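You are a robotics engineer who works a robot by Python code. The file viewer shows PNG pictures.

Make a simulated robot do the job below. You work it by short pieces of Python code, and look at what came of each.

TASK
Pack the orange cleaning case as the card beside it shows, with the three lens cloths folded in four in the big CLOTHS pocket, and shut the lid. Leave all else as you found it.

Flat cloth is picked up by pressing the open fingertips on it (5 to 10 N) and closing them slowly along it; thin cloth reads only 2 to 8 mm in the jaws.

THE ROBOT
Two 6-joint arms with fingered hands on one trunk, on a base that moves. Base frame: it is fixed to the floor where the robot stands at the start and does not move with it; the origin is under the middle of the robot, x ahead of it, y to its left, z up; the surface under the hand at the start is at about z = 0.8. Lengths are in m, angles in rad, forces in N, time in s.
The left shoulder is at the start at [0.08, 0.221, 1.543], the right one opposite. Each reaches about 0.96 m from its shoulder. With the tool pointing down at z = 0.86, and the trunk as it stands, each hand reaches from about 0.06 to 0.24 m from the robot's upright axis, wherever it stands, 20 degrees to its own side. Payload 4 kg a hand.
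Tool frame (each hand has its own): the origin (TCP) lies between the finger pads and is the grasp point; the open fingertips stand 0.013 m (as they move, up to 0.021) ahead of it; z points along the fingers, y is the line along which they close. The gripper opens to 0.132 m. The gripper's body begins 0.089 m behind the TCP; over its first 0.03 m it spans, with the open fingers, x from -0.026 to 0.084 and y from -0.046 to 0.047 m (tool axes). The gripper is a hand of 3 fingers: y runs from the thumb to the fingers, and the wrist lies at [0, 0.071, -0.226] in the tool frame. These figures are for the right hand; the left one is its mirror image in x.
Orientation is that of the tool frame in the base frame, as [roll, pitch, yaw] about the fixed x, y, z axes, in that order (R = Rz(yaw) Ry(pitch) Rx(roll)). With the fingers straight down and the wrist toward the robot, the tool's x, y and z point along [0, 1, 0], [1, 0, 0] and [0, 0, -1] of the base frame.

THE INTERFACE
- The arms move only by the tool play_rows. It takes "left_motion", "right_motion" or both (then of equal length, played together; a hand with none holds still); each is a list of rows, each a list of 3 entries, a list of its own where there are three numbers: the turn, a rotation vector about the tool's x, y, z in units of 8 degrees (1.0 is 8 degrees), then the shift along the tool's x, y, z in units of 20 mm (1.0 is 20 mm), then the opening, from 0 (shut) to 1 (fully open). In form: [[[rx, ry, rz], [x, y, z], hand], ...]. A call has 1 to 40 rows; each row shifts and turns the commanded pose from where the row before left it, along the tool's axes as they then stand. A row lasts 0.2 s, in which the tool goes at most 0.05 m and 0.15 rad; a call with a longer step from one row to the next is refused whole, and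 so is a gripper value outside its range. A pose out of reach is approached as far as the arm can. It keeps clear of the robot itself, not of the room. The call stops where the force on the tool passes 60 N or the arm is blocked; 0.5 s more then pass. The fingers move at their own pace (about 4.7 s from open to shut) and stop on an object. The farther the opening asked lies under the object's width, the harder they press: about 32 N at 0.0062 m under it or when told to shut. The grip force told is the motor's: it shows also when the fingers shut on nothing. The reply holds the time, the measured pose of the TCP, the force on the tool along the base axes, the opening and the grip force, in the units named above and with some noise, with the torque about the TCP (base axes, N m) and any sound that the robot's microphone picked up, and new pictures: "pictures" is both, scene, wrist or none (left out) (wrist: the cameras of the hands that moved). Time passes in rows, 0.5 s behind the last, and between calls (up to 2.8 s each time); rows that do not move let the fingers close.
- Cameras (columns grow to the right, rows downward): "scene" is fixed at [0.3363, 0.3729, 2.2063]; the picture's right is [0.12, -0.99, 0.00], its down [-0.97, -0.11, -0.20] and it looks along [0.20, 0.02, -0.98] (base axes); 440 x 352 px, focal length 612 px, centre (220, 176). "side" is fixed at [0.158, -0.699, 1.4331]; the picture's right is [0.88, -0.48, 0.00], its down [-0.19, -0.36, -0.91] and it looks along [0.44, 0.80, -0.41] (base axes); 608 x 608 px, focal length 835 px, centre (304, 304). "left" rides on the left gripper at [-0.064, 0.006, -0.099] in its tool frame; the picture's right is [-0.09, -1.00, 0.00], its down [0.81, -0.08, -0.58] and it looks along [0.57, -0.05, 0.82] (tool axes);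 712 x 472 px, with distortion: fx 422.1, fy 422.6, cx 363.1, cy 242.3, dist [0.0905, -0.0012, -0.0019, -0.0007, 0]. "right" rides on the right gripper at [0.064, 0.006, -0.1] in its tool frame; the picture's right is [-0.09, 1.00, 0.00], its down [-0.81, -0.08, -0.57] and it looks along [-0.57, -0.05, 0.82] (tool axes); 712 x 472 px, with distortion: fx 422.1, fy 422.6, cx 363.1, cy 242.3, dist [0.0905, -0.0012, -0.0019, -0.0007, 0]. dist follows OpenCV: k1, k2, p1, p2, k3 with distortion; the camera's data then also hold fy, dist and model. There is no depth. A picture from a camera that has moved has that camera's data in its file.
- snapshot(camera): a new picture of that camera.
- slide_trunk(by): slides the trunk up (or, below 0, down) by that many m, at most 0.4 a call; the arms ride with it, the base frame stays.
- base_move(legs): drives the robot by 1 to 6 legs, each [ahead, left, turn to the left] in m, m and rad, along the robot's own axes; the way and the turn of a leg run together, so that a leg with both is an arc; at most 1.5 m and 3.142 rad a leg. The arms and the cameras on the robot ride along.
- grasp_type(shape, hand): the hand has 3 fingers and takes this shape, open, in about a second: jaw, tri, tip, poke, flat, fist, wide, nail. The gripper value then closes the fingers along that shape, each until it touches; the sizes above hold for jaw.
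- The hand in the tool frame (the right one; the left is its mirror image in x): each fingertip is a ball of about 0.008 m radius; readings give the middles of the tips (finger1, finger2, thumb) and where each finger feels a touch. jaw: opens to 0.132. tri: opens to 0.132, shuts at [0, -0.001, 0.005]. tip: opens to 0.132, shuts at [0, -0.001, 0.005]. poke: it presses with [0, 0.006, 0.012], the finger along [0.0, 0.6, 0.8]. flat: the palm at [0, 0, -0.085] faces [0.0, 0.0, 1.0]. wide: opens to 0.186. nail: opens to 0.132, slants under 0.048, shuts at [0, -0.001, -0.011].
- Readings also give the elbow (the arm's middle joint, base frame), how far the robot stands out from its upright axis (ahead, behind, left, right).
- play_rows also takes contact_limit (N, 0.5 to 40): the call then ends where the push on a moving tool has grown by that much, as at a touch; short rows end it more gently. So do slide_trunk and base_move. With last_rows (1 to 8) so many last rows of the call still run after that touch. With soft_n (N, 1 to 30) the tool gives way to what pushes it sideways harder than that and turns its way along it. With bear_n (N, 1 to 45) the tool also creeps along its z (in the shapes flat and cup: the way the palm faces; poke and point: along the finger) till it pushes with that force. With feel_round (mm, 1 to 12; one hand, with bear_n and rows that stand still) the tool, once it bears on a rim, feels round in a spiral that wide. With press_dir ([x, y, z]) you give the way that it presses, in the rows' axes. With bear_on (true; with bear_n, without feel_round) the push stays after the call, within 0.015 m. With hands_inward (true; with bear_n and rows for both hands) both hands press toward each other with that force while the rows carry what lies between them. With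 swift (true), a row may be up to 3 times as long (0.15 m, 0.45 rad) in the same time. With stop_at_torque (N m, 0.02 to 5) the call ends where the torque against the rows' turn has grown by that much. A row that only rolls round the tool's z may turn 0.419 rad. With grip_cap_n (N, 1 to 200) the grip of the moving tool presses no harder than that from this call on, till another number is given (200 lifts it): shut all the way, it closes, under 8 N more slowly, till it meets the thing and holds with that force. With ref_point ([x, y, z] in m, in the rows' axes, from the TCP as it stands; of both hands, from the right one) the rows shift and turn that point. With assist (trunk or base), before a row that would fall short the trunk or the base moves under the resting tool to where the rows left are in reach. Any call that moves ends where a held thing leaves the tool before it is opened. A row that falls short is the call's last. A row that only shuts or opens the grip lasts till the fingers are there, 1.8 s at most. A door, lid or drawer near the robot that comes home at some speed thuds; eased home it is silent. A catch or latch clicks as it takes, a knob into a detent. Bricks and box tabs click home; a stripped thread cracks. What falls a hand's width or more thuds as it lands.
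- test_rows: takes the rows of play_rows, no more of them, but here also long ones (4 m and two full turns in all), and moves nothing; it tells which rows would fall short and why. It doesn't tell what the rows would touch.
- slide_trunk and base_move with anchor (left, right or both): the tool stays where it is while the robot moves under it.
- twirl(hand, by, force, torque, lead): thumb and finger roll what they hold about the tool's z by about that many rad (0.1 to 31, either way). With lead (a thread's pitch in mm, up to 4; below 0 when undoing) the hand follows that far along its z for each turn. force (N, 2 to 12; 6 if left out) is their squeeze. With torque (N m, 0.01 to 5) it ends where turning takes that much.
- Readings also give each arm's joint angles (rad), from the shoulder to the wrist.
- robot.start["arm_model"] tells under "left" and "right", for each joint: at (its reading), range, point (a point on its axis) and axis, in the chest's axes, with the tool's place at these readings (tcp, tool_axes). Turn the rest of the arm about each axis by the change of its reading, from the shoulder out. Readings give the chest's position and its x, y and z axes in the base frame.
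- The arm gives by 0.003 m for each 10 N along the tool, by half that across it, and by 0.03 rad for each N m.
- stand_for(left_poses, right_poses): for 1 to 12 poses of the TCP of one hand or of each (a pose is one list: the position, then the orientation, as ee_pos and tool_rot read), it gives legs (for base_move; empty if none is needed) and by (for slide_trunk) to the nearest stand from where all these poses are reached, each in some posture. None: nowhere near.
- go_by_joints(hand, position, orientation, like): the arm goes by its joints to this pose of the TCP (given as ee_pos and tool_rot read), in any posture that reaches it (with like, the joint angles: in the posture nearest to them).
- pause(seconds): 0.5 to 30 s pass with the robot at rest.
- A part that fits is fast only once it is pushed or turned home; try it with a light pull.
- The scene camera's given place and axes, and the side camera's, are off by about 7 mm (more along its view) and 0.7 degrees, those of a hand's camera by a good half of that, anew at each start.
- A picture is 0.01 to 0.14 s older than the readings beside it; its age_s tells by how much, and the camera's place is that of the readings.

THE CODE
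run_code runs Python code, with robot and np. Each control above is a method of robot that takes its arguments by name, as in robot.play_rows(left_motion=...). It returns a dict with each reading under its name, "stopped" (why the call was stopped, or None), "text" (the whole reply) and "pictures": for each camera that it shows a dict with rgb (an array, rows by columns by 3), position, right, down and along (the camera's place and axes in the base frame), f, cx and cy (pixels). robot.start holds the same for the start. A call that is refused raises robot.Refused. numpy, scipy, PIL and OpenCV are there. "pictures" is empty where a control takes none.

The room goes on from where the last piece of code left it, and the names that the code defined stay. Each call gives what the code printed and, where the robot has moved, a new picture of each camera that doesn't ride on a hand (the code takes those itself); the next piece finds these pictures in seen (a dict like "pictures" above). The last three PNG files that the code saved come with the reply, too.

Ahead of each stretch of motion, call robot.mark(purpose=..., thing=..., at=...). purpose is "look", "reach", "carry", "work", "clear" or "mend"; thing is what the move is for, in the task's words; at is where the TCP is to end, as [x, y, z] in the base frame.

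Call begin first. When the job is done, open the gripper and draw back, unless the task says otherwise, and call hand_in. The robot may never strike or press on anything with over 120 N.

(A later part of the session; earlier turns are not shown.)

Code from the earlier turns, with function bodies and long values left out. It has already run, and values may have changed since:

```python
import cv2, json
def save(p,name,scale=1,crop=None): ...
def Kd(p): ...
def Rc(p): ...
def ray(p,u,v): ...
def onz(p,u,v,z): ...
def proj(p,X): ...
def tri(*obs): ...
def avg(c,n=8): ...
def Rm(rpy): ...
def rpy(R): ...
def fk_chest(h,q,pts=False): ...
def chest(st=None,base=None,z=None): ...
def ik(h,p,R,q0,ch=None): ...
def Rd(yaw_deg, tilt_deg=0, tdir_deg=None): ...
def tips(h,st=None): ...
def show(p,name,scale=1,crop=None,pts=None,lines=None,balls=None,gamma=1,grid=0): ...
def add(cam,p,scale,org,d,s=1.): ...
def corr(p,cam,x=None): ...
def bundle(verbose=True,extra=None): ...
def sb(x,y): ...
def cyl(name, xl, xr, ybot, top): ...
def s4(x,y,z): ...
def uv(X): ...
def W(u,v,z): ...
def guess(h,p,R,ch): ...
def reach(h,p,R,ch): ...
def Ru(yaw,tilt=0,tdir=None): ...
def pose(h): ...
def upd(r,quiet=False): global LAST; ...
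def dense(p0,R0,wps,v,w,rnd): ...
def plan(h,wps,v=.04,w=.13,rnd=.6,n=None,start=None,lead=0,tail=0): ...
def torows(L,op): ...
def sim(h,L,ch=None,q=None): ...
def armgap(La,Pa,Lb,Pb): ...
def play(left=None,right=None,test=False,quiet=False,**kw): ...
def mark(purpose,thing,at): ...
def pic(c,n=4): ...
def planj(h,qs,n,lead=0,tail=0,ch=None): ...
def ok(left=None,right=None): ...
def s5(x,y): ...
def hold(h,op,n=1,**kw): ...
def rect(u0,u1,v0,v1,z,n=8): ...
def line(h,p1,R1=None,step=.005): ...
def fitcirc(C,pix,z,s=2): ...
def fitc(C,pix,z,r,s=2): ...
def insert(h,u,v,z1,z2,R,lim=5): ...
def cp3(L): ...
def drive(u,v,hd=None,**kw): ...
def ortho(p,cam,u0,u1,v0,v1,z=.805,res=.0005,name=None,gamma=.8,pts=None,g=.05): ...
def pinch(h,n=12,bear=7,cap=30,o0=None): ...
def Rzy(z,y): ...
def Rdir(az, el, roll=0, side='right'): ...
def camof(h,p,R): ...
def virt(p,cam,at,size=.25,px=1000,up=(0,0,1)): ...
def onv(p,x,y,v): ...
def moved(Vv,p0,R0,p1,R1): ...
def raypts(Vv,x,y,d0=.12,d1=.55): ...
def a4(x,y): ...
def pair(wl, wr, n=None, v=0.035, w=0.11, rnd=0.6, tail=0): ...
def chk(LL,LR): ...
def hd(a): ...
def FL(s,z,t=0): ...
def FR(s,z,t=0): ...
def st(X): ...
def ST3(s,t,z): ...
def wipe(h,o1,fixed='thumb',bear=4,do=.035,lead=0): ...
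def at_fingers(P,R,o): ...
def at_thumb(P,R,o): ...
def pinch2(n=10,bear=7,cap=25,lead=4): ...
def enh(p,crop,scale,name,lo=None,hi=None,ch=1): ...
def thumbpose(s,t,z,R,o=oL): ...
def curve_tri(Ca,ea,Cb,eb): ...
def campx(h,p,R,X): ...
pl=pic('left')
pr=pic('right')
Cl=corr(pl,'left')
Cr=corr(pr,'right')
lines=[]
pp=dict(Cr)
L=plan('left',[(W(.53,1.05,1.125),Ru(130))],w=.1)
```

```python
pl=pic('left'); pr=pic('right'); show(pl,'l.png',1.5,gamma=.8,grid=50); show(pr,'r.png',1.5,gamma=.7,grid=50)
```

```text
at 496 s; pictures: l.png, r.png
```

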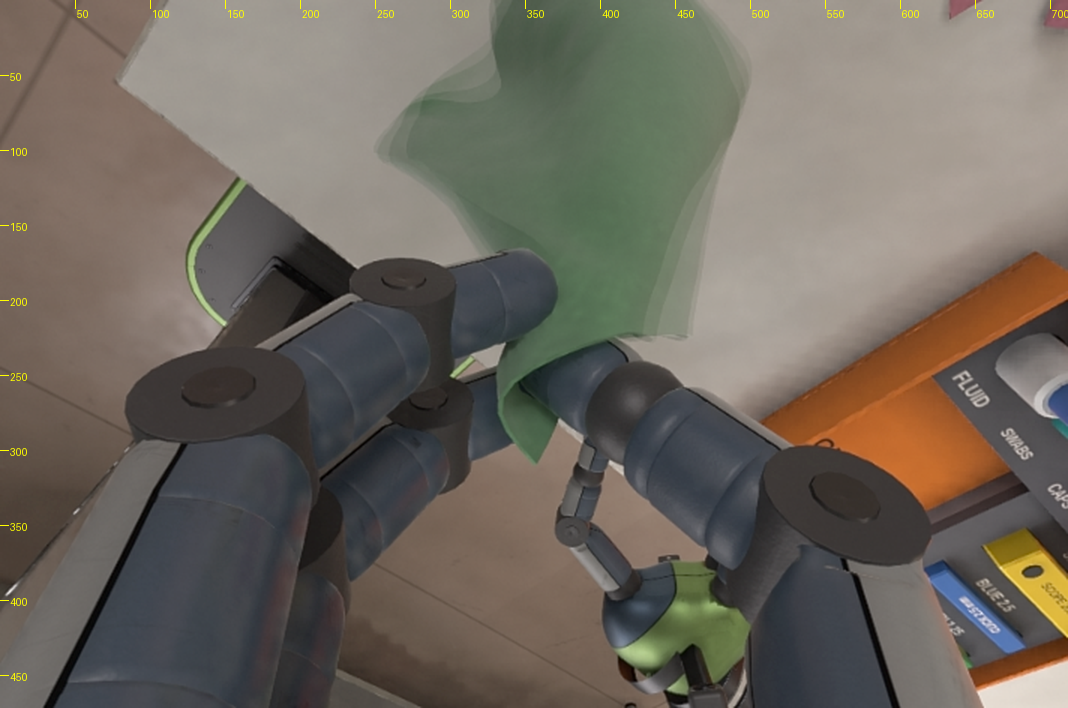

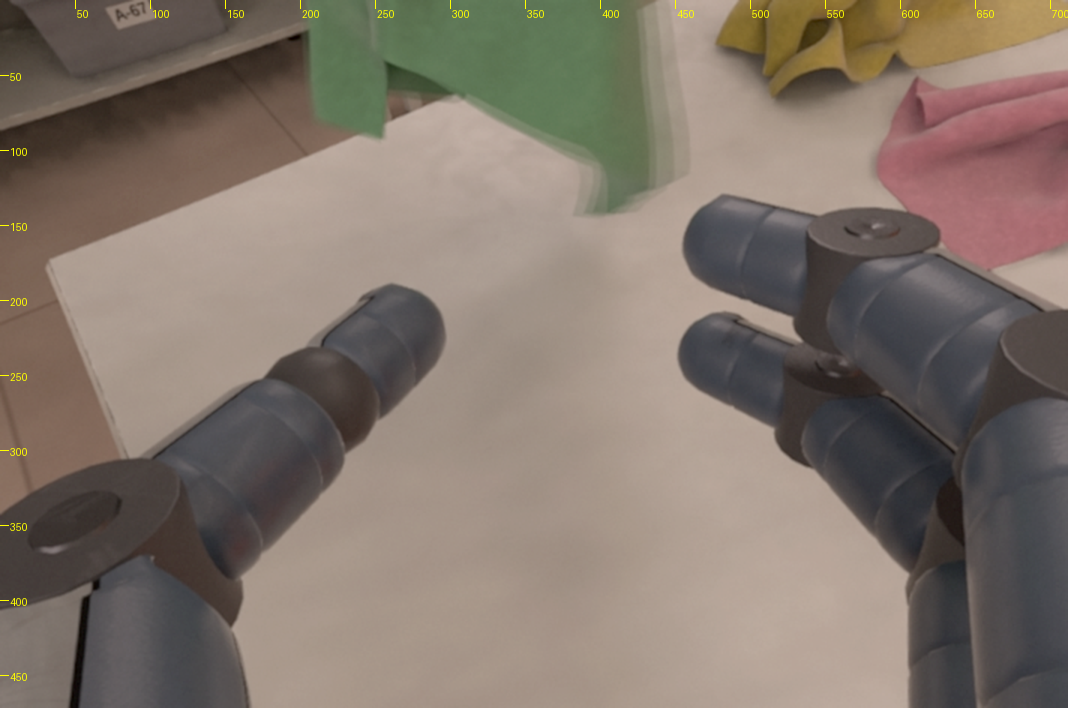

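```python
pl=pic('left',2); pr=pic('right',2); show(pl,'l.png',1.5,gamma=.8,grid=50); show(pr,'r.png',1.5,gamma=.7,grid=50)
```

```text
at 499 s; pictures: l.png, r.png
```

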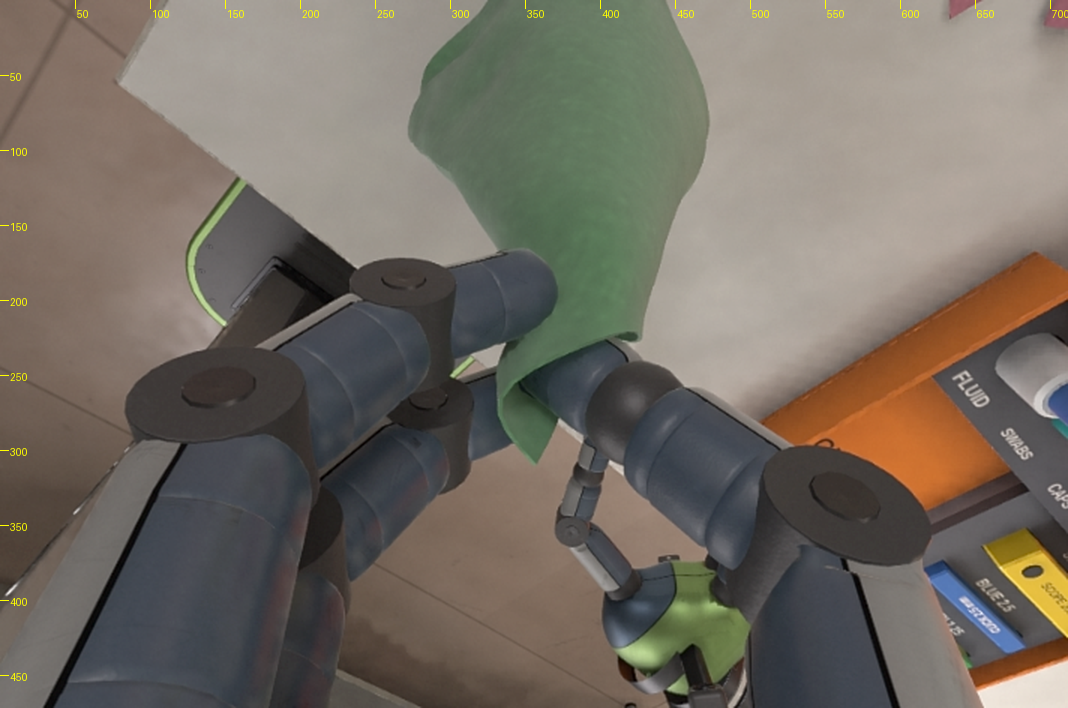

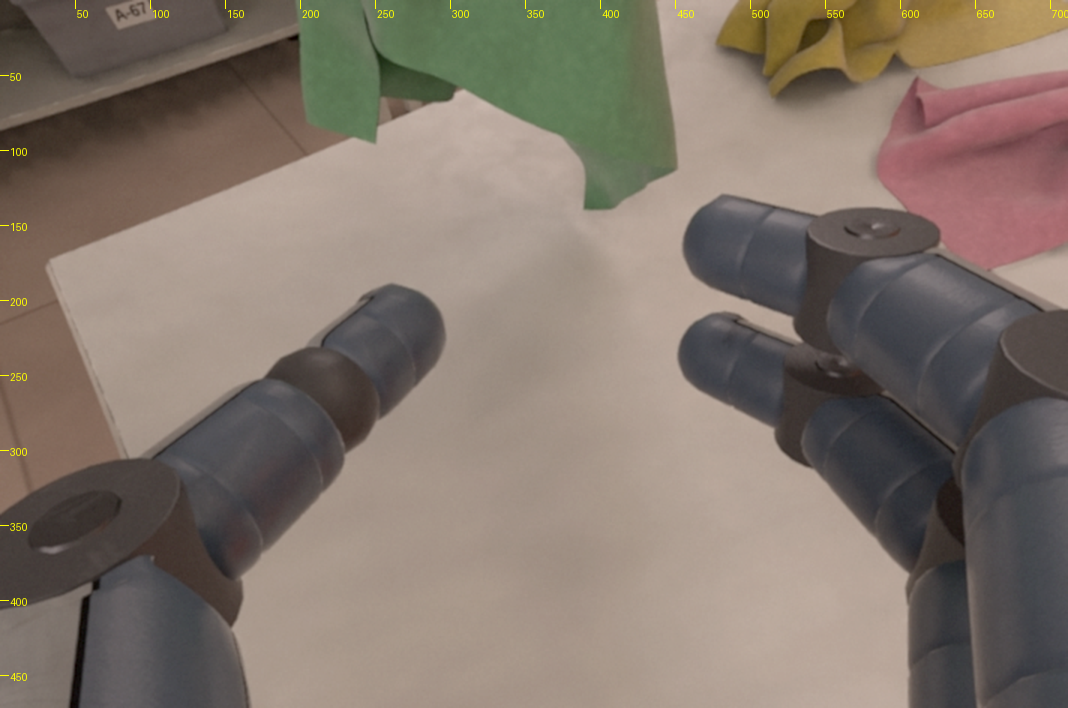

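```python
pl=pic('left',4); pr=pic('right',4); Cl=corr(pl,'left'); Cr=corr(pr,'right'); pL,RL=pose('left')
lines=[]
for px in [(250,94),(205,80),(253,40),(303,66),(390,139),(451,112)]:
    o,w=ray(Cr,*px); ds=np.arange(.16,.40,.02); X=[o+w*d for d in ds]; lines.append(X)
    print(px)
    for x in X[1:9]: print('   ',uv(x).round(3),round(np.linalg.norm(x-pL),3),proj(Cl,x)[0].round())
show(pr,'r.png',3.5,crop=(170,0,480,170),gamma=.6,grid=20)
pp=dict(Cl); pp['rgb']=pl['rgb']
show(pp,'l.png',3,crop=(200,0,540,320),lines=lines,gamma=.7,grid=20)
```

```text
(250, 94)
    [0.457 0.968 0.95 ] 0.207 [368. 224.]
    [0.461 0.984 0.94 ] 0.209 [358. 200.]
    [0.466 1.    0.929] 0.212 [348. 176.]
    [0.471 1.016 0.918] 0.218 [337. 152.]
    [0.476 1.032 0.907] 0.225 [327. 128.]
    [0.481 1.048 0.897] 0.234 [317. 104.]
    [0.486 1.065 0.886] 0.244 [306.  79.]
    [0.49  1.081 0.875] 0.255 [295.  55.]
(205, 80)
    [0.444 0.975 0.957] 0.203 [350. 233.]
    [0.448 0.992 0.947] 0.204 [338. 210.]
    [0.451 1.009 0.937] 0.208 [325. 186.]
    [0.455 1.026 0.927] 0.213 [312. 163.]
    [0.458 1.043 0.917] 0.22 [300. 139.]
    [0.462 1.06  0.907] 0.228 [287. 115.]
    [0.465 1.077 0.897] 0.238 [274.  91.]
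    [0.468 1.094 0.887] 0.249 [260.  67.]
(253, 40)
    [0.466 0.974 0.965] 0.189 [372. 223.]
    [0.472 0.991 0.956] 0.189 [361. 197.]
    [0.478 1.007 0.947] 0.191 [351. 171.]
    [0.483 1.024 0.938] 0.195 [340. 145.]
    [0.489 1.041 0.929] 0.201 [329. 118.]
    [0.495 1.058 0.92 ] 0.209 [317.  90.]
    [0.501 1.075 0.91 ] 0.218 [306.  62.]
    [0.507 1.091 0.901] 0.229 [294.  32.]
(303, 66)
    [0.478 0.963 0.955] 0.198 [394. 214.]
    [0.486 0.978 0.945] 0.199 [386. 188.]
    [0.493 0.994 0.935] 0.202 [379. 162.]
    [0.5   1.009 0.925] 0.207 [371. 136.]
    [0.508 1.025 0.915] 0.213 [363. 109.]
    [0.515 1.041 0.904] 0.221 [355.  82.]
    [0.522 1.056 0.894] 0.231 [347.  54.]
    [0.529 1.072 0.884] 0.242 [338.  25.]
(390, 139)
    [0.496 0.932 0.931] 0.23 [435. 208.]
    [0.506 0.944 0.918] 0.234 [432. 184.]
    [0.515 0.956 0.905] 0.24 [429. 160.]
    [0.524 0.968 0.892] 0.247 [427. 136.]
    [0.533 0.98  0.879] 0.256 [424. 112.]
    [0.543 0.992 0.866] 0.266 [421.  88.]
    [0.552 1.004 0.853] 0.277 [419.  63.]
    [0.561 1.016 0.84 ] 0.288 [416.  39.]
(451, 112)
    [0.518 0.921 0.939] 0.227 [467. 205.]
    [0.53  0.932 0.927] 0.231 [468. 179.]
    [0.542 0.942 0.915] 0.236 [469. 154.]
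    [0.553 0.953 0.903] 0.243 [470. 128.]
    [0.565 0.964 0.891] 0.252 [471. 102.]
    [0.577 0.975 0.879] 0.261 [472.  75.]
    [0.589 0.986 0.867] 0.272 [473.  49.]
    [0.6   0.997 0.855] 0.284 [474.  22.]
at 499 s; pictures: r.png, l.png
```

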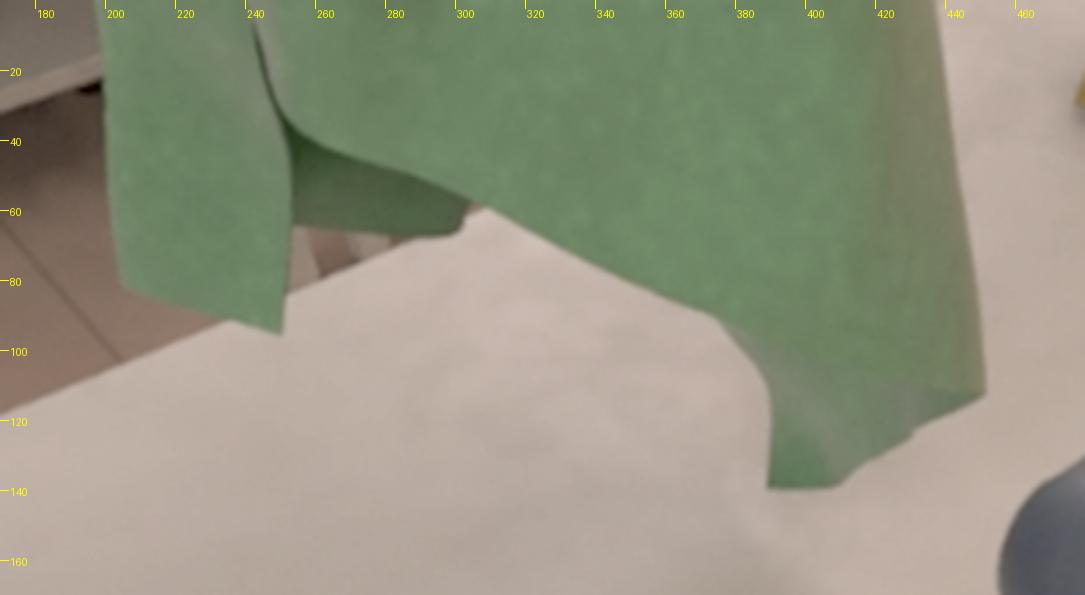

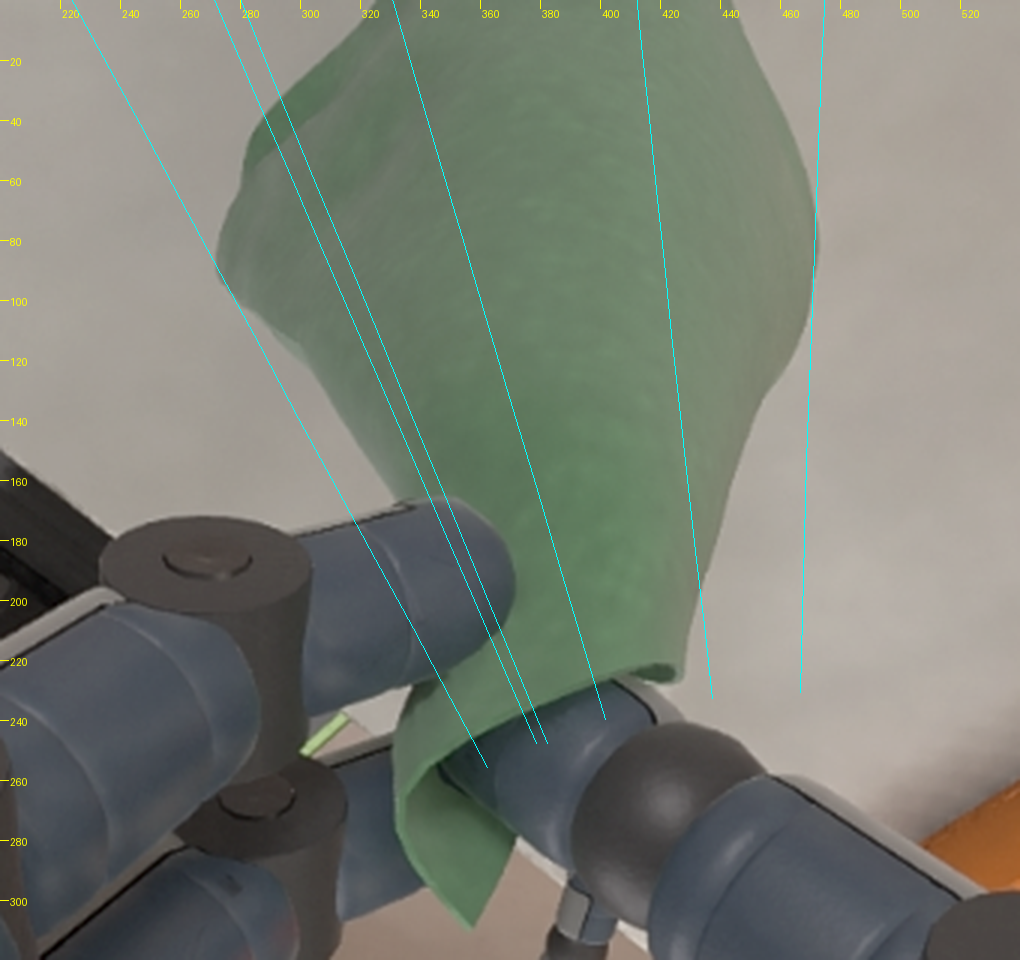

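```python
L=plan('left',[(W(.53,1.08,1.125),Ru(130,45,-70))],w=.09); sim('left',L)
Lr=[pose('right')]*len(L); chk(L,Lr)
if ok(L):
    mark('work','green cloth',L[-1][0]); play(L)
```

```text
left rows 12 maxerr 0.0000 minmargin 0.16 at 0 min elbow 2.07 q [ 0.27  0.07  0.    2.07  1.31 -1.39  2.44]
left rows 12 maxerr 0.0000 minmargin 0.16 at 0 min elbow 2.07 q [ 0.27  0.07  0.    2.07  1.31 -1.39  2.44]
right rows 12 maxerr 0.0000 minmargin 0.15 at 1 min elbow 1.71 q [ 0.18 -0.17  0.    1.71  1.28 -1.86  0.08]
armgap 0.248 tcp dist 0.248..0.269
t 501.7 stopped: None
  left xyz [0.2566 1.1758 1.125 ] uv [0.5297 1.0807 1.125 ] yaw 137.3 z [ 0.396 -0.587 -0.706] F [-0.8, -0.9, 0.5] w 0.0 g 21.7
  right xyz [0.2302 0.9669 0.9581] uv [0.4542 0.8841 0.9581] yaw -33.8 z [ 0.336  0.888 -0.314] F [0.3, -1.4, -0.8] w 0.0413 g 0.0
  | left joints allow a turn about the tool's z of: [1.047, -0.524]
at 502 s; pictures: scene, side
```

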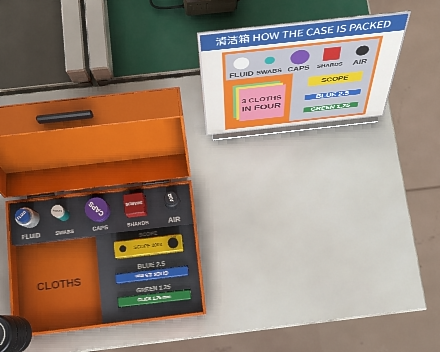

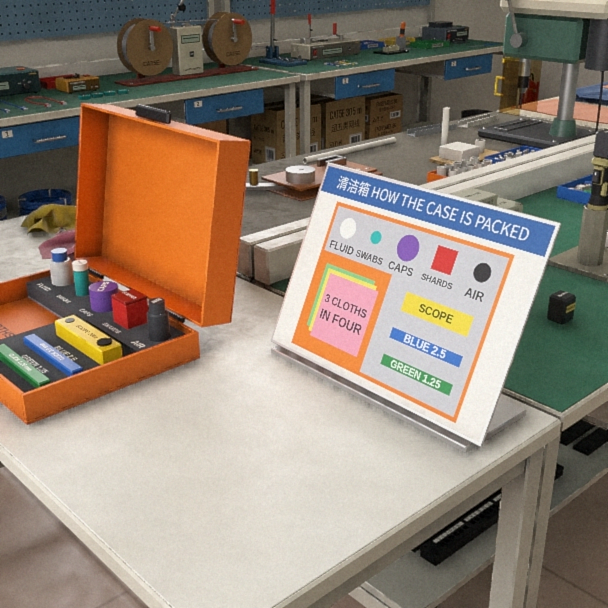

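```python
def still(cam,tol=1.2,nmax=25):
    a=robot.snapshot(camera=cam)['pictures'][cam]['rgb'].astype(float)
    for i in range(nmax):
        b=robot.snapshot(camera=cam)['pictures'][cam]['rgb'].astype(float)
        d=np.abs(cv2.GaussianBlur(a-b,(0,0),2)).max(); a=b
        if d<9: break
    print(cam,'still after',i,round(d,1))
still('right')
pl=pic('left',3); pr=pic('right',3); show(pl,'l.png',1.5,gamma=.8,grid=50); show(pr,'r.png',1.5,gamma=.7,grid=50)
```

```text
right still after 24 19.6
at 506 s; pictures: l.png, r.png
```

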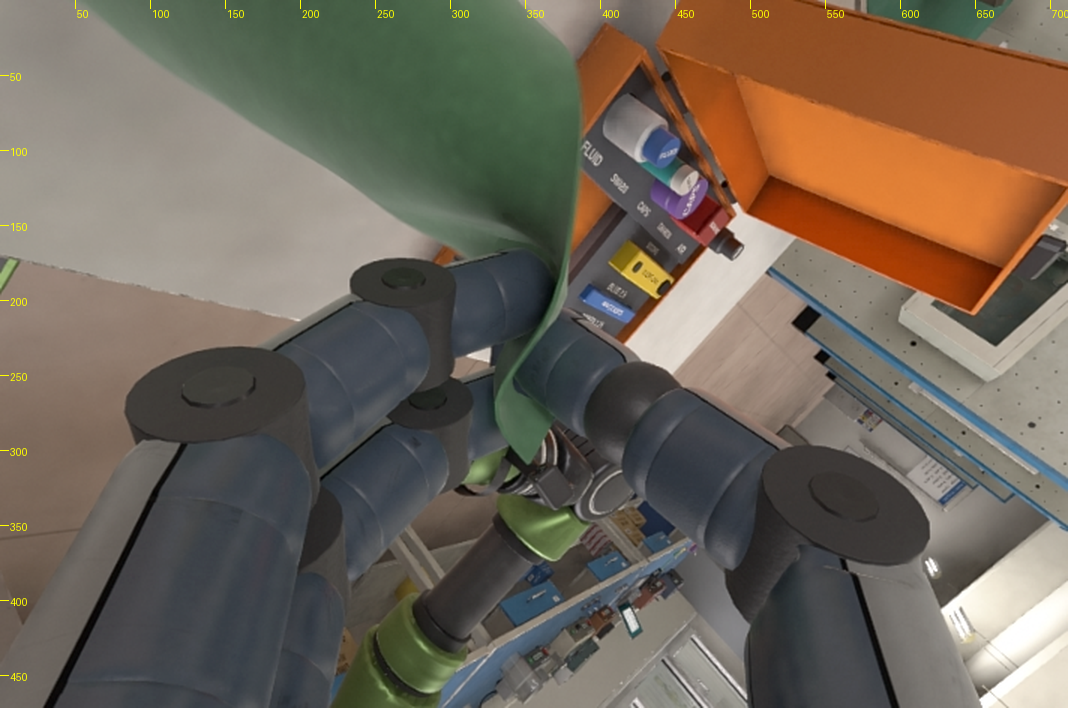

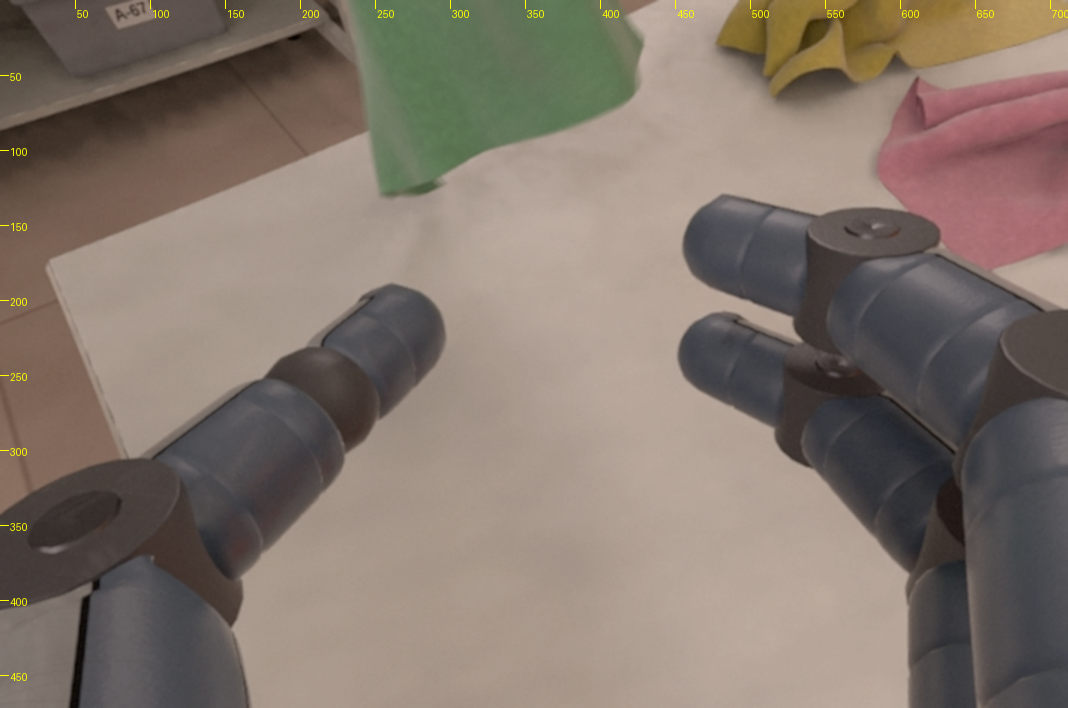

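```python
L=plan('left',[(W(.53,1.06,1.13),Ru(130,24,-75))],w=.06,v=.02); sim('left',L)
if ok(L):
    mark('work','green cloth',L[-1][0]); play(L)
```

```text
left rows 9 maxerr 0.0000 minmargin 0.34 at 9 min elbow 2.07 q [ 0.08  0.21  0.    2.14  0.9  -1.6   2.66]
t 510.9 stopped: None
  left xyz [0.262  1.1555 1.1303] uv [0.5301 1.0596 1.1303] yaw 132.1 z [ 0.196 -0.354 -0.914] F [-0.5, 0.1, -0.1] w 0.0 g 22.0
  right xyz [0.2303 0.9668 0.9581] uv [0.4543 0.884  0.9581] yaw -33.8 z [ 0.336  0.888 -0.314] F [0.1, -1.0, -1.1] w 0.0413 g 0.0
  | left joints allow a turn about the tool's z of: [0.873, -0.349]
at 511 s; pictures: scene, side
```

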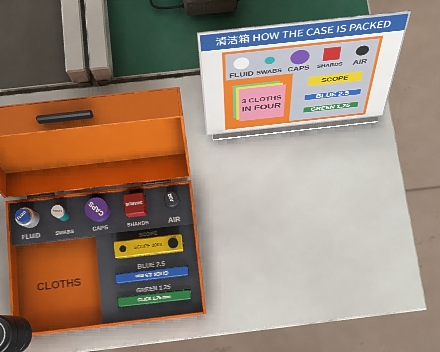

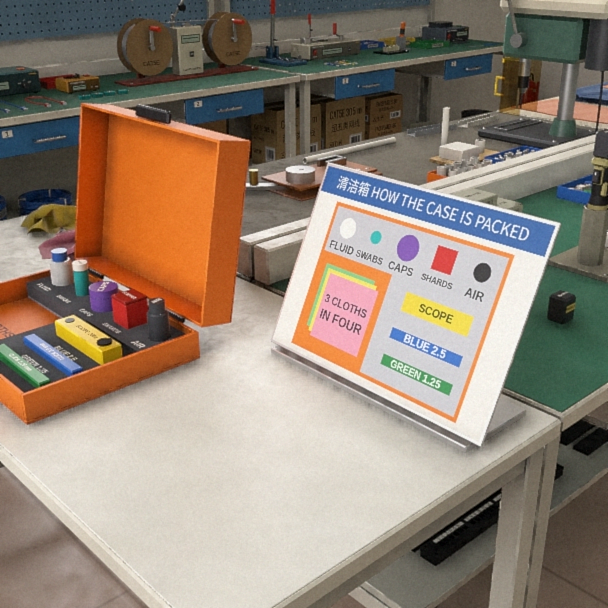

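```python
still('right',nmax=10)
pl=pic('left',3); pr=pic('right',3); show(pl,'l.png',1.5,gamma=.8,grid=50); show(pr,'r.png',1.5,gamma=.7,grid=50)
```

```text
right still after 9 45.7
at 514 s; pictures: l.png, r.png
```

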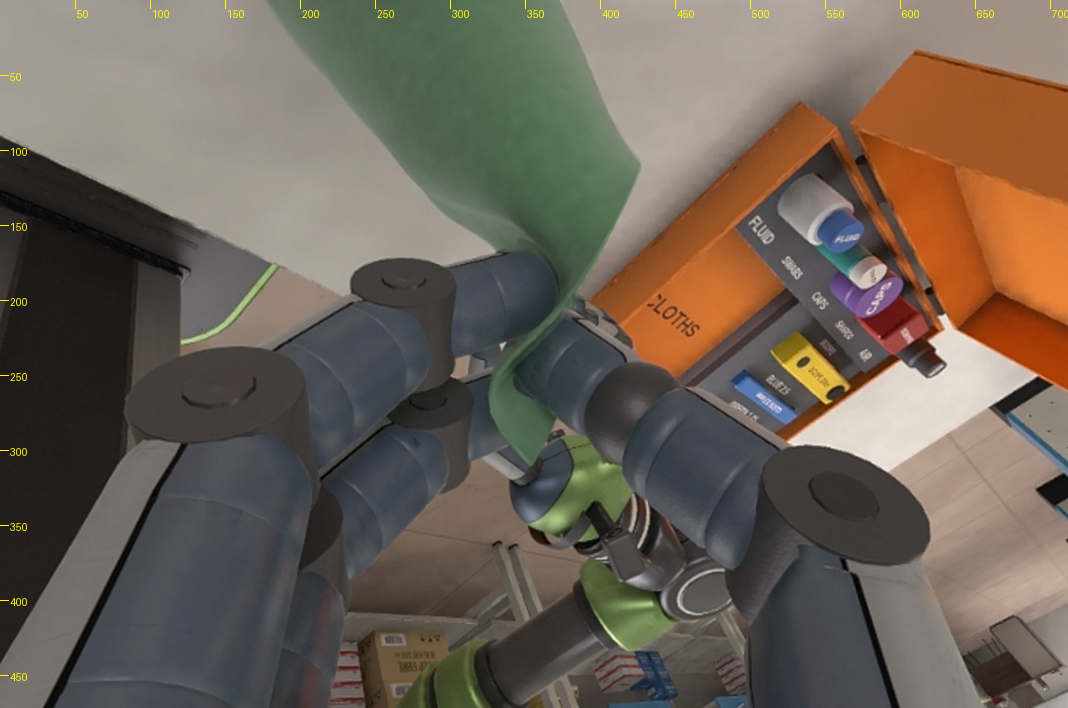

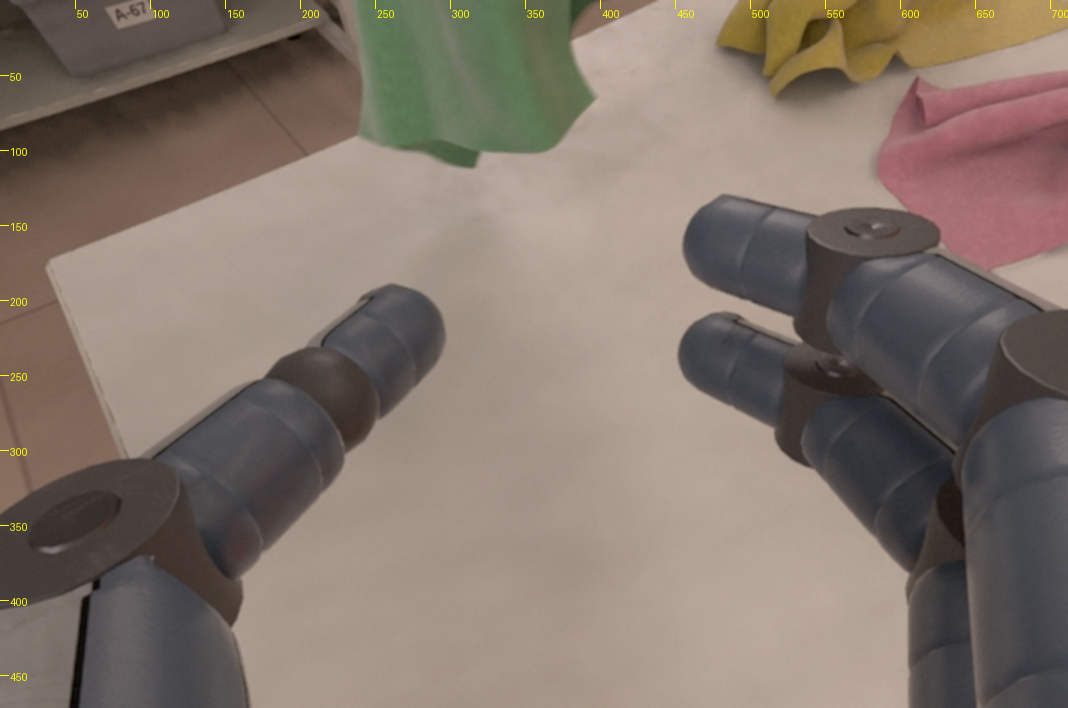

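```python
still('right',nmax=10)
pl=pic('left',3); pr=pic('right',3); Cl=corr(pl,'left'); Cr=corr(pr,'right'); pL,RL=pose('left')
lines=[]
for px in [(427,110),(400,50),(300,145),(178,0)]:
    o,w=ray(Cl,*px); ds=np.arange(.14,.42,.02); X=[o+w*d for d in ds]; lines.append(X)
    print(px)
    for x in X[0:12]: print('   ',uv(x).round(3),round(np.linalg.norm(x-pL),3),proj(Cr,x)[0].round())
pp=dict(Cr); pp['rgb']=pr['rgb']
show(pp,'r.png',3.5,crop=(190,0,490,170),gamma=.6,grid=20,lines=lines)
show(pl,'l.png',3,crop=(160,0,500,320),gamma=.6,grid=20)
```

```text
right still after 0 4.7
(427, 110)
    [0.565 1.05  1.103] 0.046 [  299. -1054.]
    [0.565 1.037 1.088] 0.059 [ 344. -848.]
    [0.565 1.023 1.073] 0.076 [ 381. -678.]
    [0.564 1.01  1.058] 0.094 [ 412. -536.]
    [0.564 0.997 1.043] 0.113 [ 438. -416.]
    [0.563 0.983 1.028] 0.132 [ 461. -314.]
    [0.563 0.97  1.013] 0.151 [ 481. -226.]
    [0.563 0.957 0.998] 0.17 [ 500. -149.]
    [0.562 0.944 0.984] 0.19 [517. -80.]
    [0.562 0.93  0.969] 0.21 [533. -19.]
    [0.562 0.917 0.954] 0.229 [548.  37.]
    [0.561 0.904 0.939] 0.249 [562.  88.]
(400, 50)
    [0.571 1.064 1.092] 0.056 [ 298. -839.]
    [0.571 1.053 1.076] 0.069 [ 335. -665.]
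    [0.572 1.042 1.059] 0.085 [ 364. -523.]
    [0.572 1.03  1.042] 0.102 [ 389. -407.]
    [0.573 1.019 1.026] 0.12 [ 409. -310.]
    [0.573 1.008 1.009] 0.138 [ 427. -227.]
    [0.573 0.997 0.993] 0.157 [ 443. -156.]
    [0.574 0.985 0.976] 0.176 [458. -94.]
    [0.574 0.974 0.96 ] 0.196 [470. -39.]
    [0.575 0.963 0.943] 0.215 [482.  10.]
    [0.575 0.952 0.927] 0.235 [493.  54.]
    [0.576 0.94  0.91 ] 0.254 [503.  94.]
(300, 145)
    [0.53  1.07  1.095] 0.037 [ 121. -896.]
    [0.525 1.059 1.078] 0.052 [ 157. -702.]
    [0.519 1.049 1.062] 0.07 [ 186. -543.]
    [0.514 1.038 1.046] 0.088 [ 210. -411.]
    [0.509 1.028 1.03 ] 0.108 [ 231. -301.]
    [0.503 1.017 1.014] 0.127 [ 248. -207.]
    [0.498 1.007 0.997] 0.146 [ 263. -126.]
    [0.492 0.996 0.981] 0.166 [276. -55.]
    [0.487 0.986 0.965] 0.186 [287.   8.]
    [0.482 0.976 0.949] 0.206 [297.  64.]
    [0.476 0.965 0.933] 0.225 [306. 115.]
    [0.471 0.955 0.917] 0.245 [314. 162.]
(178, 0)
    [0.538 1.112 1.075] 0.077 [ 138. -610.]
    [0.533 1.107 1.056] 0.089 [ 163. -471.]
    [0.529 1.103 1.037] 0.103 [ 183. -359.]
    [0.525 1.099 1.018] 0.119 [ 200. -268.]
    [0.52  1.094 0.999] 0.137 [ 213. -193.]
    [0.516 1.09  0.98 ] 0.154 [ 224. -129.]
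    [0.512 1.085 0.961] 0.173 [233. -74.]
    [0.507 1.081 0.942] 0.191 [242. -26.]
    [0.503 1.077 0.923] 0.21 [249.  17.]
    [0.499 1.072 0.904] 0.229 [255.  54.]
    [0.494 1.068 0.884] 0.249 [260.  88.]
    [0.49  1.063 0.865] 0.268 [265. 119.]
at 517 s; pictures: r.png, l.png
```

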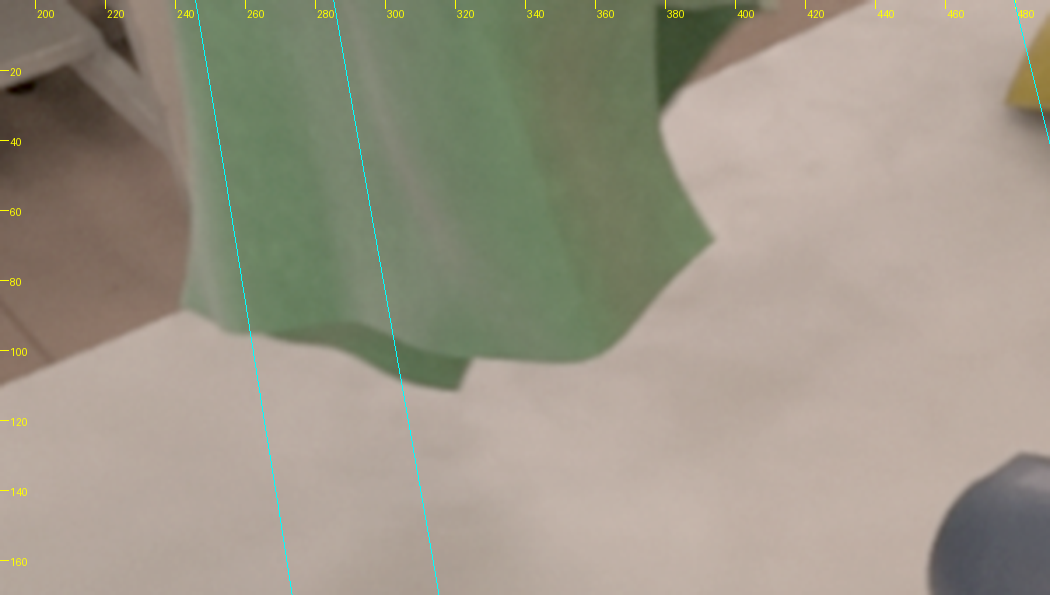

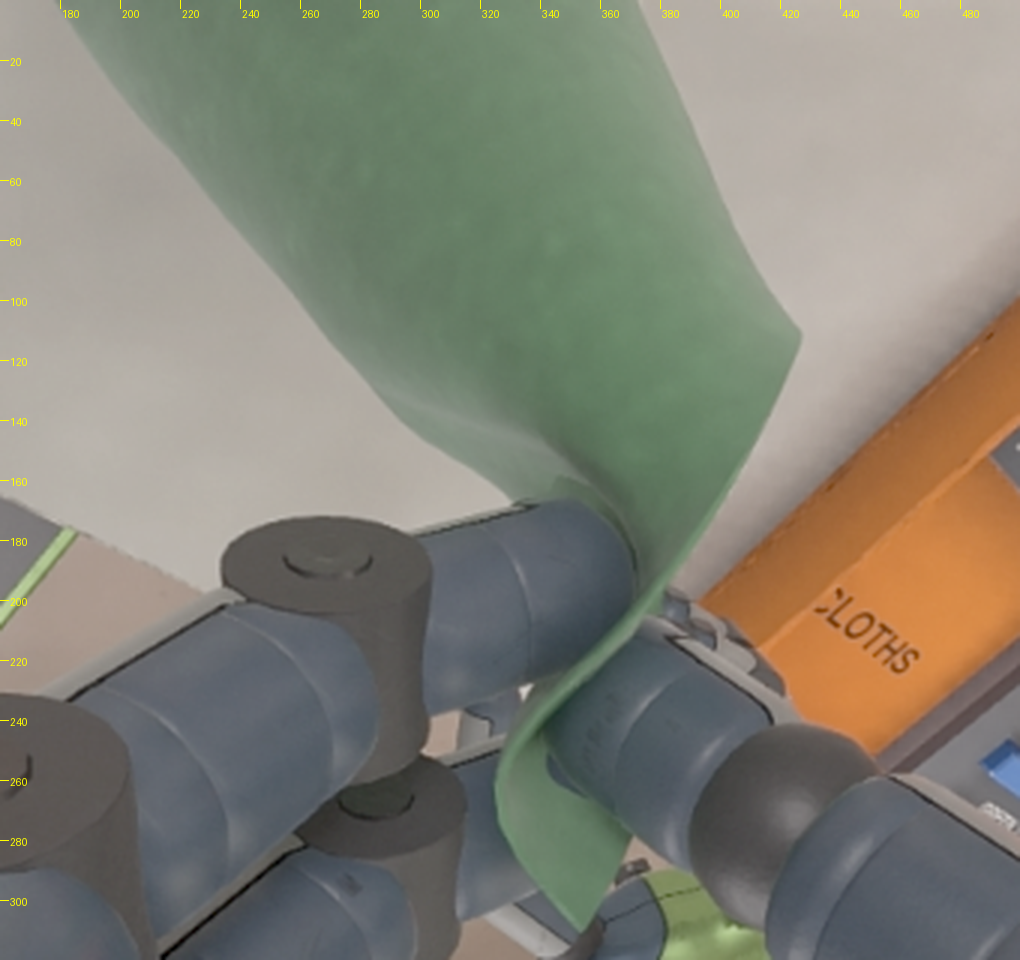

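```python
Cr0=Cr; pr0=pr
for px in [(394,68),(410,1),(378,35),(322,111),(360,102)]:
    o,w=ray(Cr,*px); print(px,[(tuple(uv(o+w*d).round(3)),round(np.linalg.norm(o+w*d-pL),3)) for d in (.22,.25,.28,.31)])
L=plan('right',[(W(.535,.895,.975),Ru(-18,80,72))]); sim('right',L); chk([pose('left')]*len(L),L)
if ok(right=L):
    mark('reach','green cloth',L[-1][0]); play(right=L)
    pr=pic('right',3); show(pr,'r.png',1.5,gamma=.7,grid=50)
```

```text
(394, 68) [((np.float64(0.528), np.float64(0.97), np.float64(0.931)), np.float64(0.219)), ((np.float64(0.544), np.float64(0.99), np.float64(0.915)), np.float64(0.227)), ((np.float64(0.559), np.float64(1.01), np.float64(0.899)), np.float64(0.238)), ((np.float64(0.575), np.float64(1.03), np.float64(0.883)), np.float64(0.253))]
(410, 1) [((np.float64(0.541), np.float64(0.975), np.float64(0.954)), np.float64(0.196)), ((np.float64(0.559), np.float64(0.996), np.float64(0.941)), np.float64(0.201)), ((np.float64(0.576), np.float64(1.017), np.float64(0.929)), np.float64(0.211)), ((np.float64(0.594), np.float64(1.038), np.float64(0.916)), np.float64(0.225))]
(378, 35) [((np.float64(0.526), np.float64(0.98), np.float64(0.943)), np.float64(0.204)), ((np.float64(0.542), np.float64(1.001), np.float64(0.929)), np.float64(0.21)), ((np.float64(0.557), np.float64(1.023), np.float64(0.915)), np.float64(0.221)), ((np.float64(0.573), np.float64(1.044), np.float64(0.9)), np.float64(0.234))]
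(322, 111) [((np.float64(0.493), np.float64(0.982), np.float64(0.918)), np.float64(0.23)), ((np.float64(0.503), np.float64(1.003), np.float64(0.9)), np.float64(0.239)), ((np.float64(0.514), np.float64(1.025), np.float64(0.882)), np.float64(0.251)), ((np.float64(0.525), np.float64(1.047), np.float64(0.865)), np.float64(0.266))]
(360, 102) [((np.float64(0.51), np.float64(0.973), np.float64(0.919)), np.float64(0.229)), ((np.float64(0.523), np.float64(0.994), np.float64(0.902)), np.float64(0.238)), ((np.float64(0.536), np.float64(1.014), np.float64(0.884)), np.float64(0.25)), ((np.float64(0.549), np.float64(1.035), np.float64(0.867)), np.float64(0.265))]
right rows 5 maxerr 0.0000 minmargin -0.06 at 5 min elbow 1.20 q [ 0.14  0.23  0.    1.2   1.34 -2.07 -0.12]
left rows 5 maxerr 0.0000 minmargin 0.34 at 0 min elbow 2.14 q [ 0.08  0.21  0.    2.14  0.89 -1.6   2.66]
right rows 5 maxerr 0.0000 minmargin -0.06 at 5 min elbow 1.20 q [ 0.14  0.23  0.    1.2   1.34 -2.07 -0.12]
armgap 0.226 tcp dist 0.226..0.257
right hand would fall short: row 4 (row 4: joint 5 at its end (1 is at the shoulder); short by 0.02 m and 0.087 rad; the last pose is in reach with the trunk moved by 0.1 m; with assist the robot looks for a place from which the rows are in reach)
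right fingertips at the last pose, as now bent (base frame): [[0.337, 1.002, 0.985], [0.335, 0.998, 0.962], [0.276, 1.004, 0.974]]
at 520 s; pictures: scene, side
```

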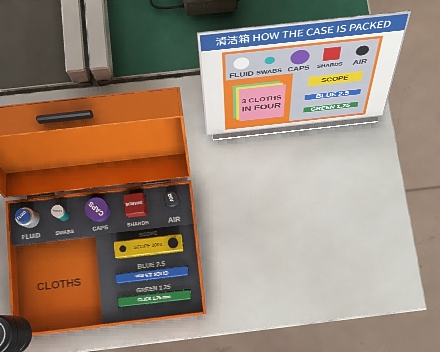

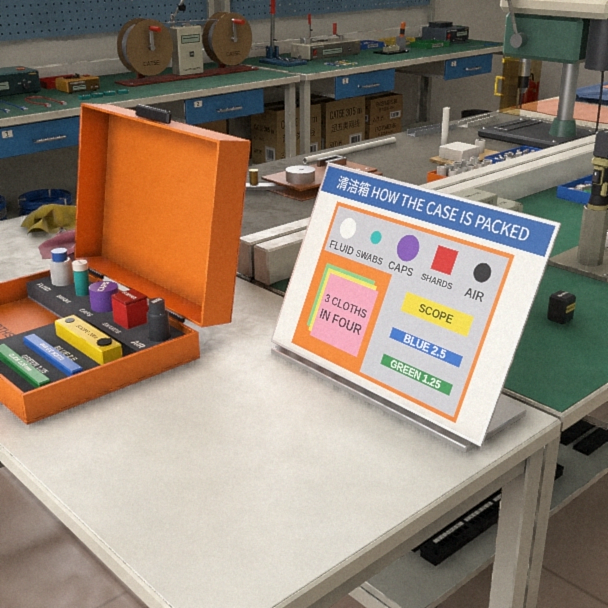

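```python
ch=chest()
for P in [(.57,1.0,.93),(.50,1.0,.93),(.45,1.0,.95),(.52,.9,1.0),(.5,.9,.95)]:
    print(P)
    for tilt in (45,60,72,85):
        print('  tilt',tilt,[(h,round(float(reach('right',W(*P),Ru(h-90,tilt,h),ch)[1]),2)) for h in (20,40,55,70,85,100,120)])
```

```text
(0.57, 1.0, 0.93)
  tilt 45 [(20, 0.9), (40, 0.61), (55, 0.36), (70, 0.15), (85, -0.01), (100, -0.08), (120, -1.0)]
  tilt 60 [(20, 0.93), (40, 0.76), (55, 0.46), (70, 0.21), (85, 0.03), (100, -1.0), (120, -1.0)]
  tilt 72 [(20, 1.03), (40, 0.83), (55, 0.5), (70, 0.23), (85, 0.06), (100, -1.0), (120, -1.0)]
  tilt 85 [(20, -1.0), (40, 0.82), (55, 0.49), (70, 0.22), (85, -1.0), (100, -1.0), (120, -1.0)]
(0.5, 1.0, 0.93)
  tilt 45 [(20, 0.72), (40, 0.63), (55, 0.37), (70, 0.13), (85, -0.06), (100, -0.2), (120, -0.29)]
  tilt 60 [(20, 0.77), (40, 0.8), (55, 0.47), (70, 0.2), (85, -0.01), (100, -0.17), (120, -1.0)]
  tilt 72 [(20, 0.87), (40, 0.87), (55, 0.52), (70, 0.23), (85, 0.0), (100, -0.14), (120, -1.0)]
  tilt 85 [(20, -1.0), (40, 0.87), (55, 0.51), (70, 0.22), (85, -0.0), (100, -1.0), (120, -1.0)]
(0.45, 1.0, 0.95)
  tilt 45 [(20, 0.56), (40, 0.62), (55, 0.36), (70, 0.11), (85, -0.1), (100, -0.27), (120, -0.43)]
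  tilt 60 [(20, 0.62), (40, 0.68), (55, 0.48), (70, 0.19), (85, -0.05), (100, -0.23), (120, -0.39)]
  tilt 72 [(20, 0.72), (40, 0.78), (55, 0.53), (70, 0.22), (85, -0.03), (100, -0.22), (120, -0.35)]
  tilt 85 [(20, -1.0), (40, 0.87), (55, 0.53), (70, 0.22), (85, -0.03), (100, -0.22), (120, -1.0)]
(0.52, 0.9, 1.0)
  tilt 45 [(20, 0.5), (40, 0.29), (55, 0.06), (70, -0.15), (85, -0.33), (100, -0.48), (120, -0.58)]
  tilt 60 [(20, 0.54), (40, 0.44), (55, 0.15), (70, -0.08), (85, -0.29), (100, -0.44), (120, -0.53)]
  tilt 72 [(20, 0.62), (40, 0.51), (55, 0.2), (70, -0.05), (85, -0.26), (100, -0.42), (120, -0.39)]
  tilt 85 [(20, 0.76), (40, 0.54), (55, 0.22), (70, -0.04), (85, -0.26), (100, -0.4), (120, -1.0)]
(0.5, 0.9, 0.95)
  tilt 45 [(20, 0.58), (40, 0.37), (55, 0.12), (70, -0.09), (85, -0.27), (100, -0.4), (120, -0.48)]
  tilt 60 [(20, 0.64), (40, 0.49), (55, 0.2), (70, -0.04), (85, -0.23), (100, -0.37), (120, -0.42)]
  tilt 72 [(20, 0.74), (40, 0.54), (55, 0.23), (70, -0.02), (85, -0.22), (100, -0.35), (120, -1.0)]
  tilt 85 [(20, 0.81), (40, 0.54), (55, 0.23), (70, -0.02), (85, -0.22), (100, -0.28), (120, -1.0)]
at 520 s; pictures: none, as the robot has not moved
```

```python
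L=plan('right',[(W(.485,.91,.98),Ru(-35,84,55))]); sim('right',L)
if ok(right=L):
    mark('reach','green cloth',L[-1][0]); play(right=L)
    pr=pic('right',3); show(pr,'r.png',1.5,gamma=.7,grid=50)
```

```text
right rows 5 maxerr 0.0000 minmargin 0.15 at 0 min elbow 1.57 q [ 0.12 -0.1   0.    1.57  1.47 -1.76 -0.05]
t 523.6 stopped: None
  left xyz [0.2621 1.1553 1.1304] uv [0.5301 1.0594 1.1304] yaw 132.1 z [ 0.196 -0.354 -0.914] F [-0.7, 0.1, -0.1] w 0.0 g 21.8
  right xyz [0.2537 0.9996 0.9793] uv [0.4848 0.9102 0.9793] yaw -34.8 z [ 0.357  0.928 -0.11 ] F [-0.9, -1.6, 0.0] w 0.0413 g 0.1
  | right joints allow a turn about the tool's z of: [2.967, -2.793]
at 524 s; pictures: scene, side, r.png
```

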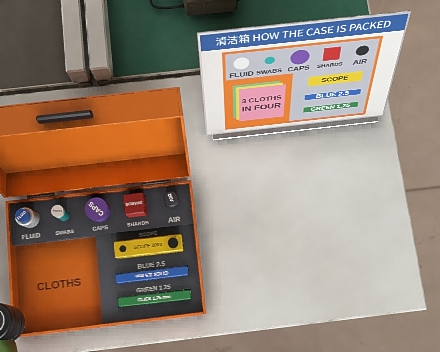

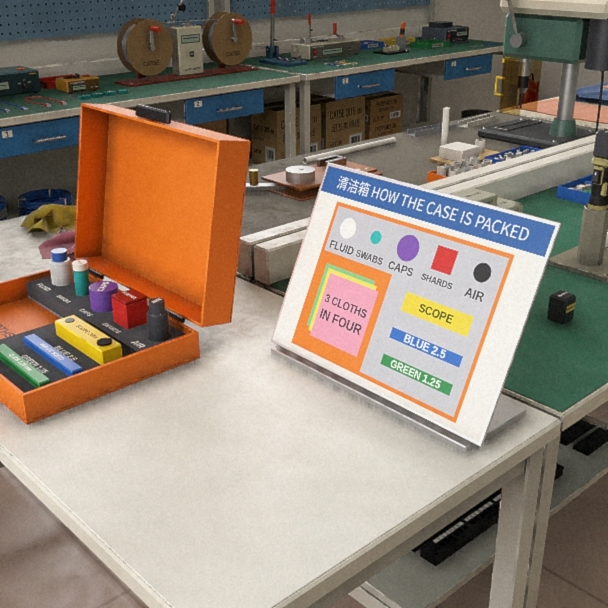

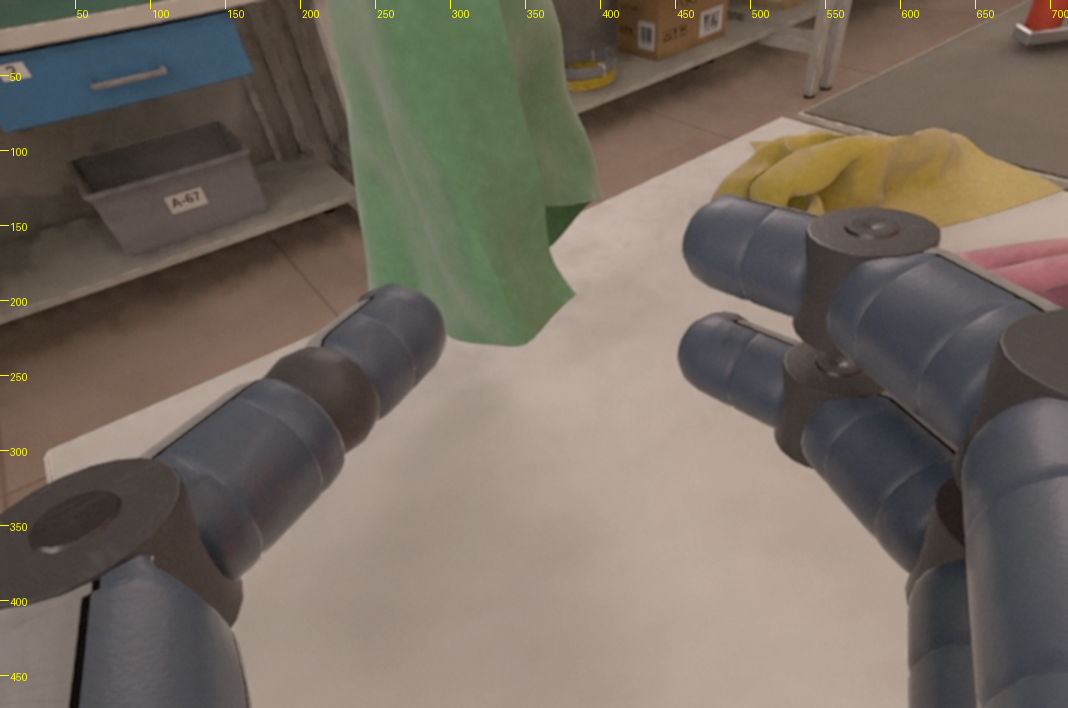

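```python
Cr=corr(pr,'right')
show(pr,'r.png',4,crop=(220,0,460,260),gamma=.6,grid=20)
X,e=tri((Cr0,394,68),(Cr,383,196)); print('Q',uv(X),e,np.linalg.norm(X-pL))
hem0=[(394,68),(385,76),(375,87),(367,97),(360,102),(345,103),(323,102),(300,96),(288,92),(265,95)]
hem1=[(378,201),(370,210),(360,222),(350,229),(335,231),(315,229),(298,225)]
for X,e in curve_tri(Cr,hem1,Cr0,hem0): print('hem',uv(X).round(3),e)
for X,e in curve_tri(Cr,[(376,185),(369,170),(365,150)],Cr0,[(394,68),(385,54),(379,36),(377,15),(377,0)]): print('edge',uv(X).round(3),e)
X,e=tri((Cr0,412,1),(Cr,401,133)); print('Pw',uv(X),e,np.linalg.norm(X-pL))
print(uv(Cr0['position']),uv(Cr['position']))
```

```text
Q [0.542  0.9876 0.917 ] [0.0, 0.0] 0.2254711703587914
hem [0.532 0.978 0.924] [0.0, 0.0]
hem [0.517 0.962 0.935] [0.0, 0.0]
hem [0.504 0.95  0.943] [0.0, 0.0]
hem [0.516 0.983 0.911] [0.0, 0.0]
hem [0.509 0.986 0.912] [0.0, 0.0]
hem [0.505 1.001 0.906] [0.0001, 0.0001]
hem [0.5   1.013 0.905] [0.0, 0.0]
edge [0.546 0.999 0.917] [0.0001, 0.0001]
edge [0.547 1.006 0.922] [0.0001, 0.0001]
edge [0.547 1.009 0.934] [0.0, 0.0]
Pw [0.5927 1.0346 0.9171] [0.0002, 0.0002] 0.22361907243023788
[0.4131 0.8227 1.0475] [0.4358 0.834  1.0514]
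at 524 s; pictures: r.png
```

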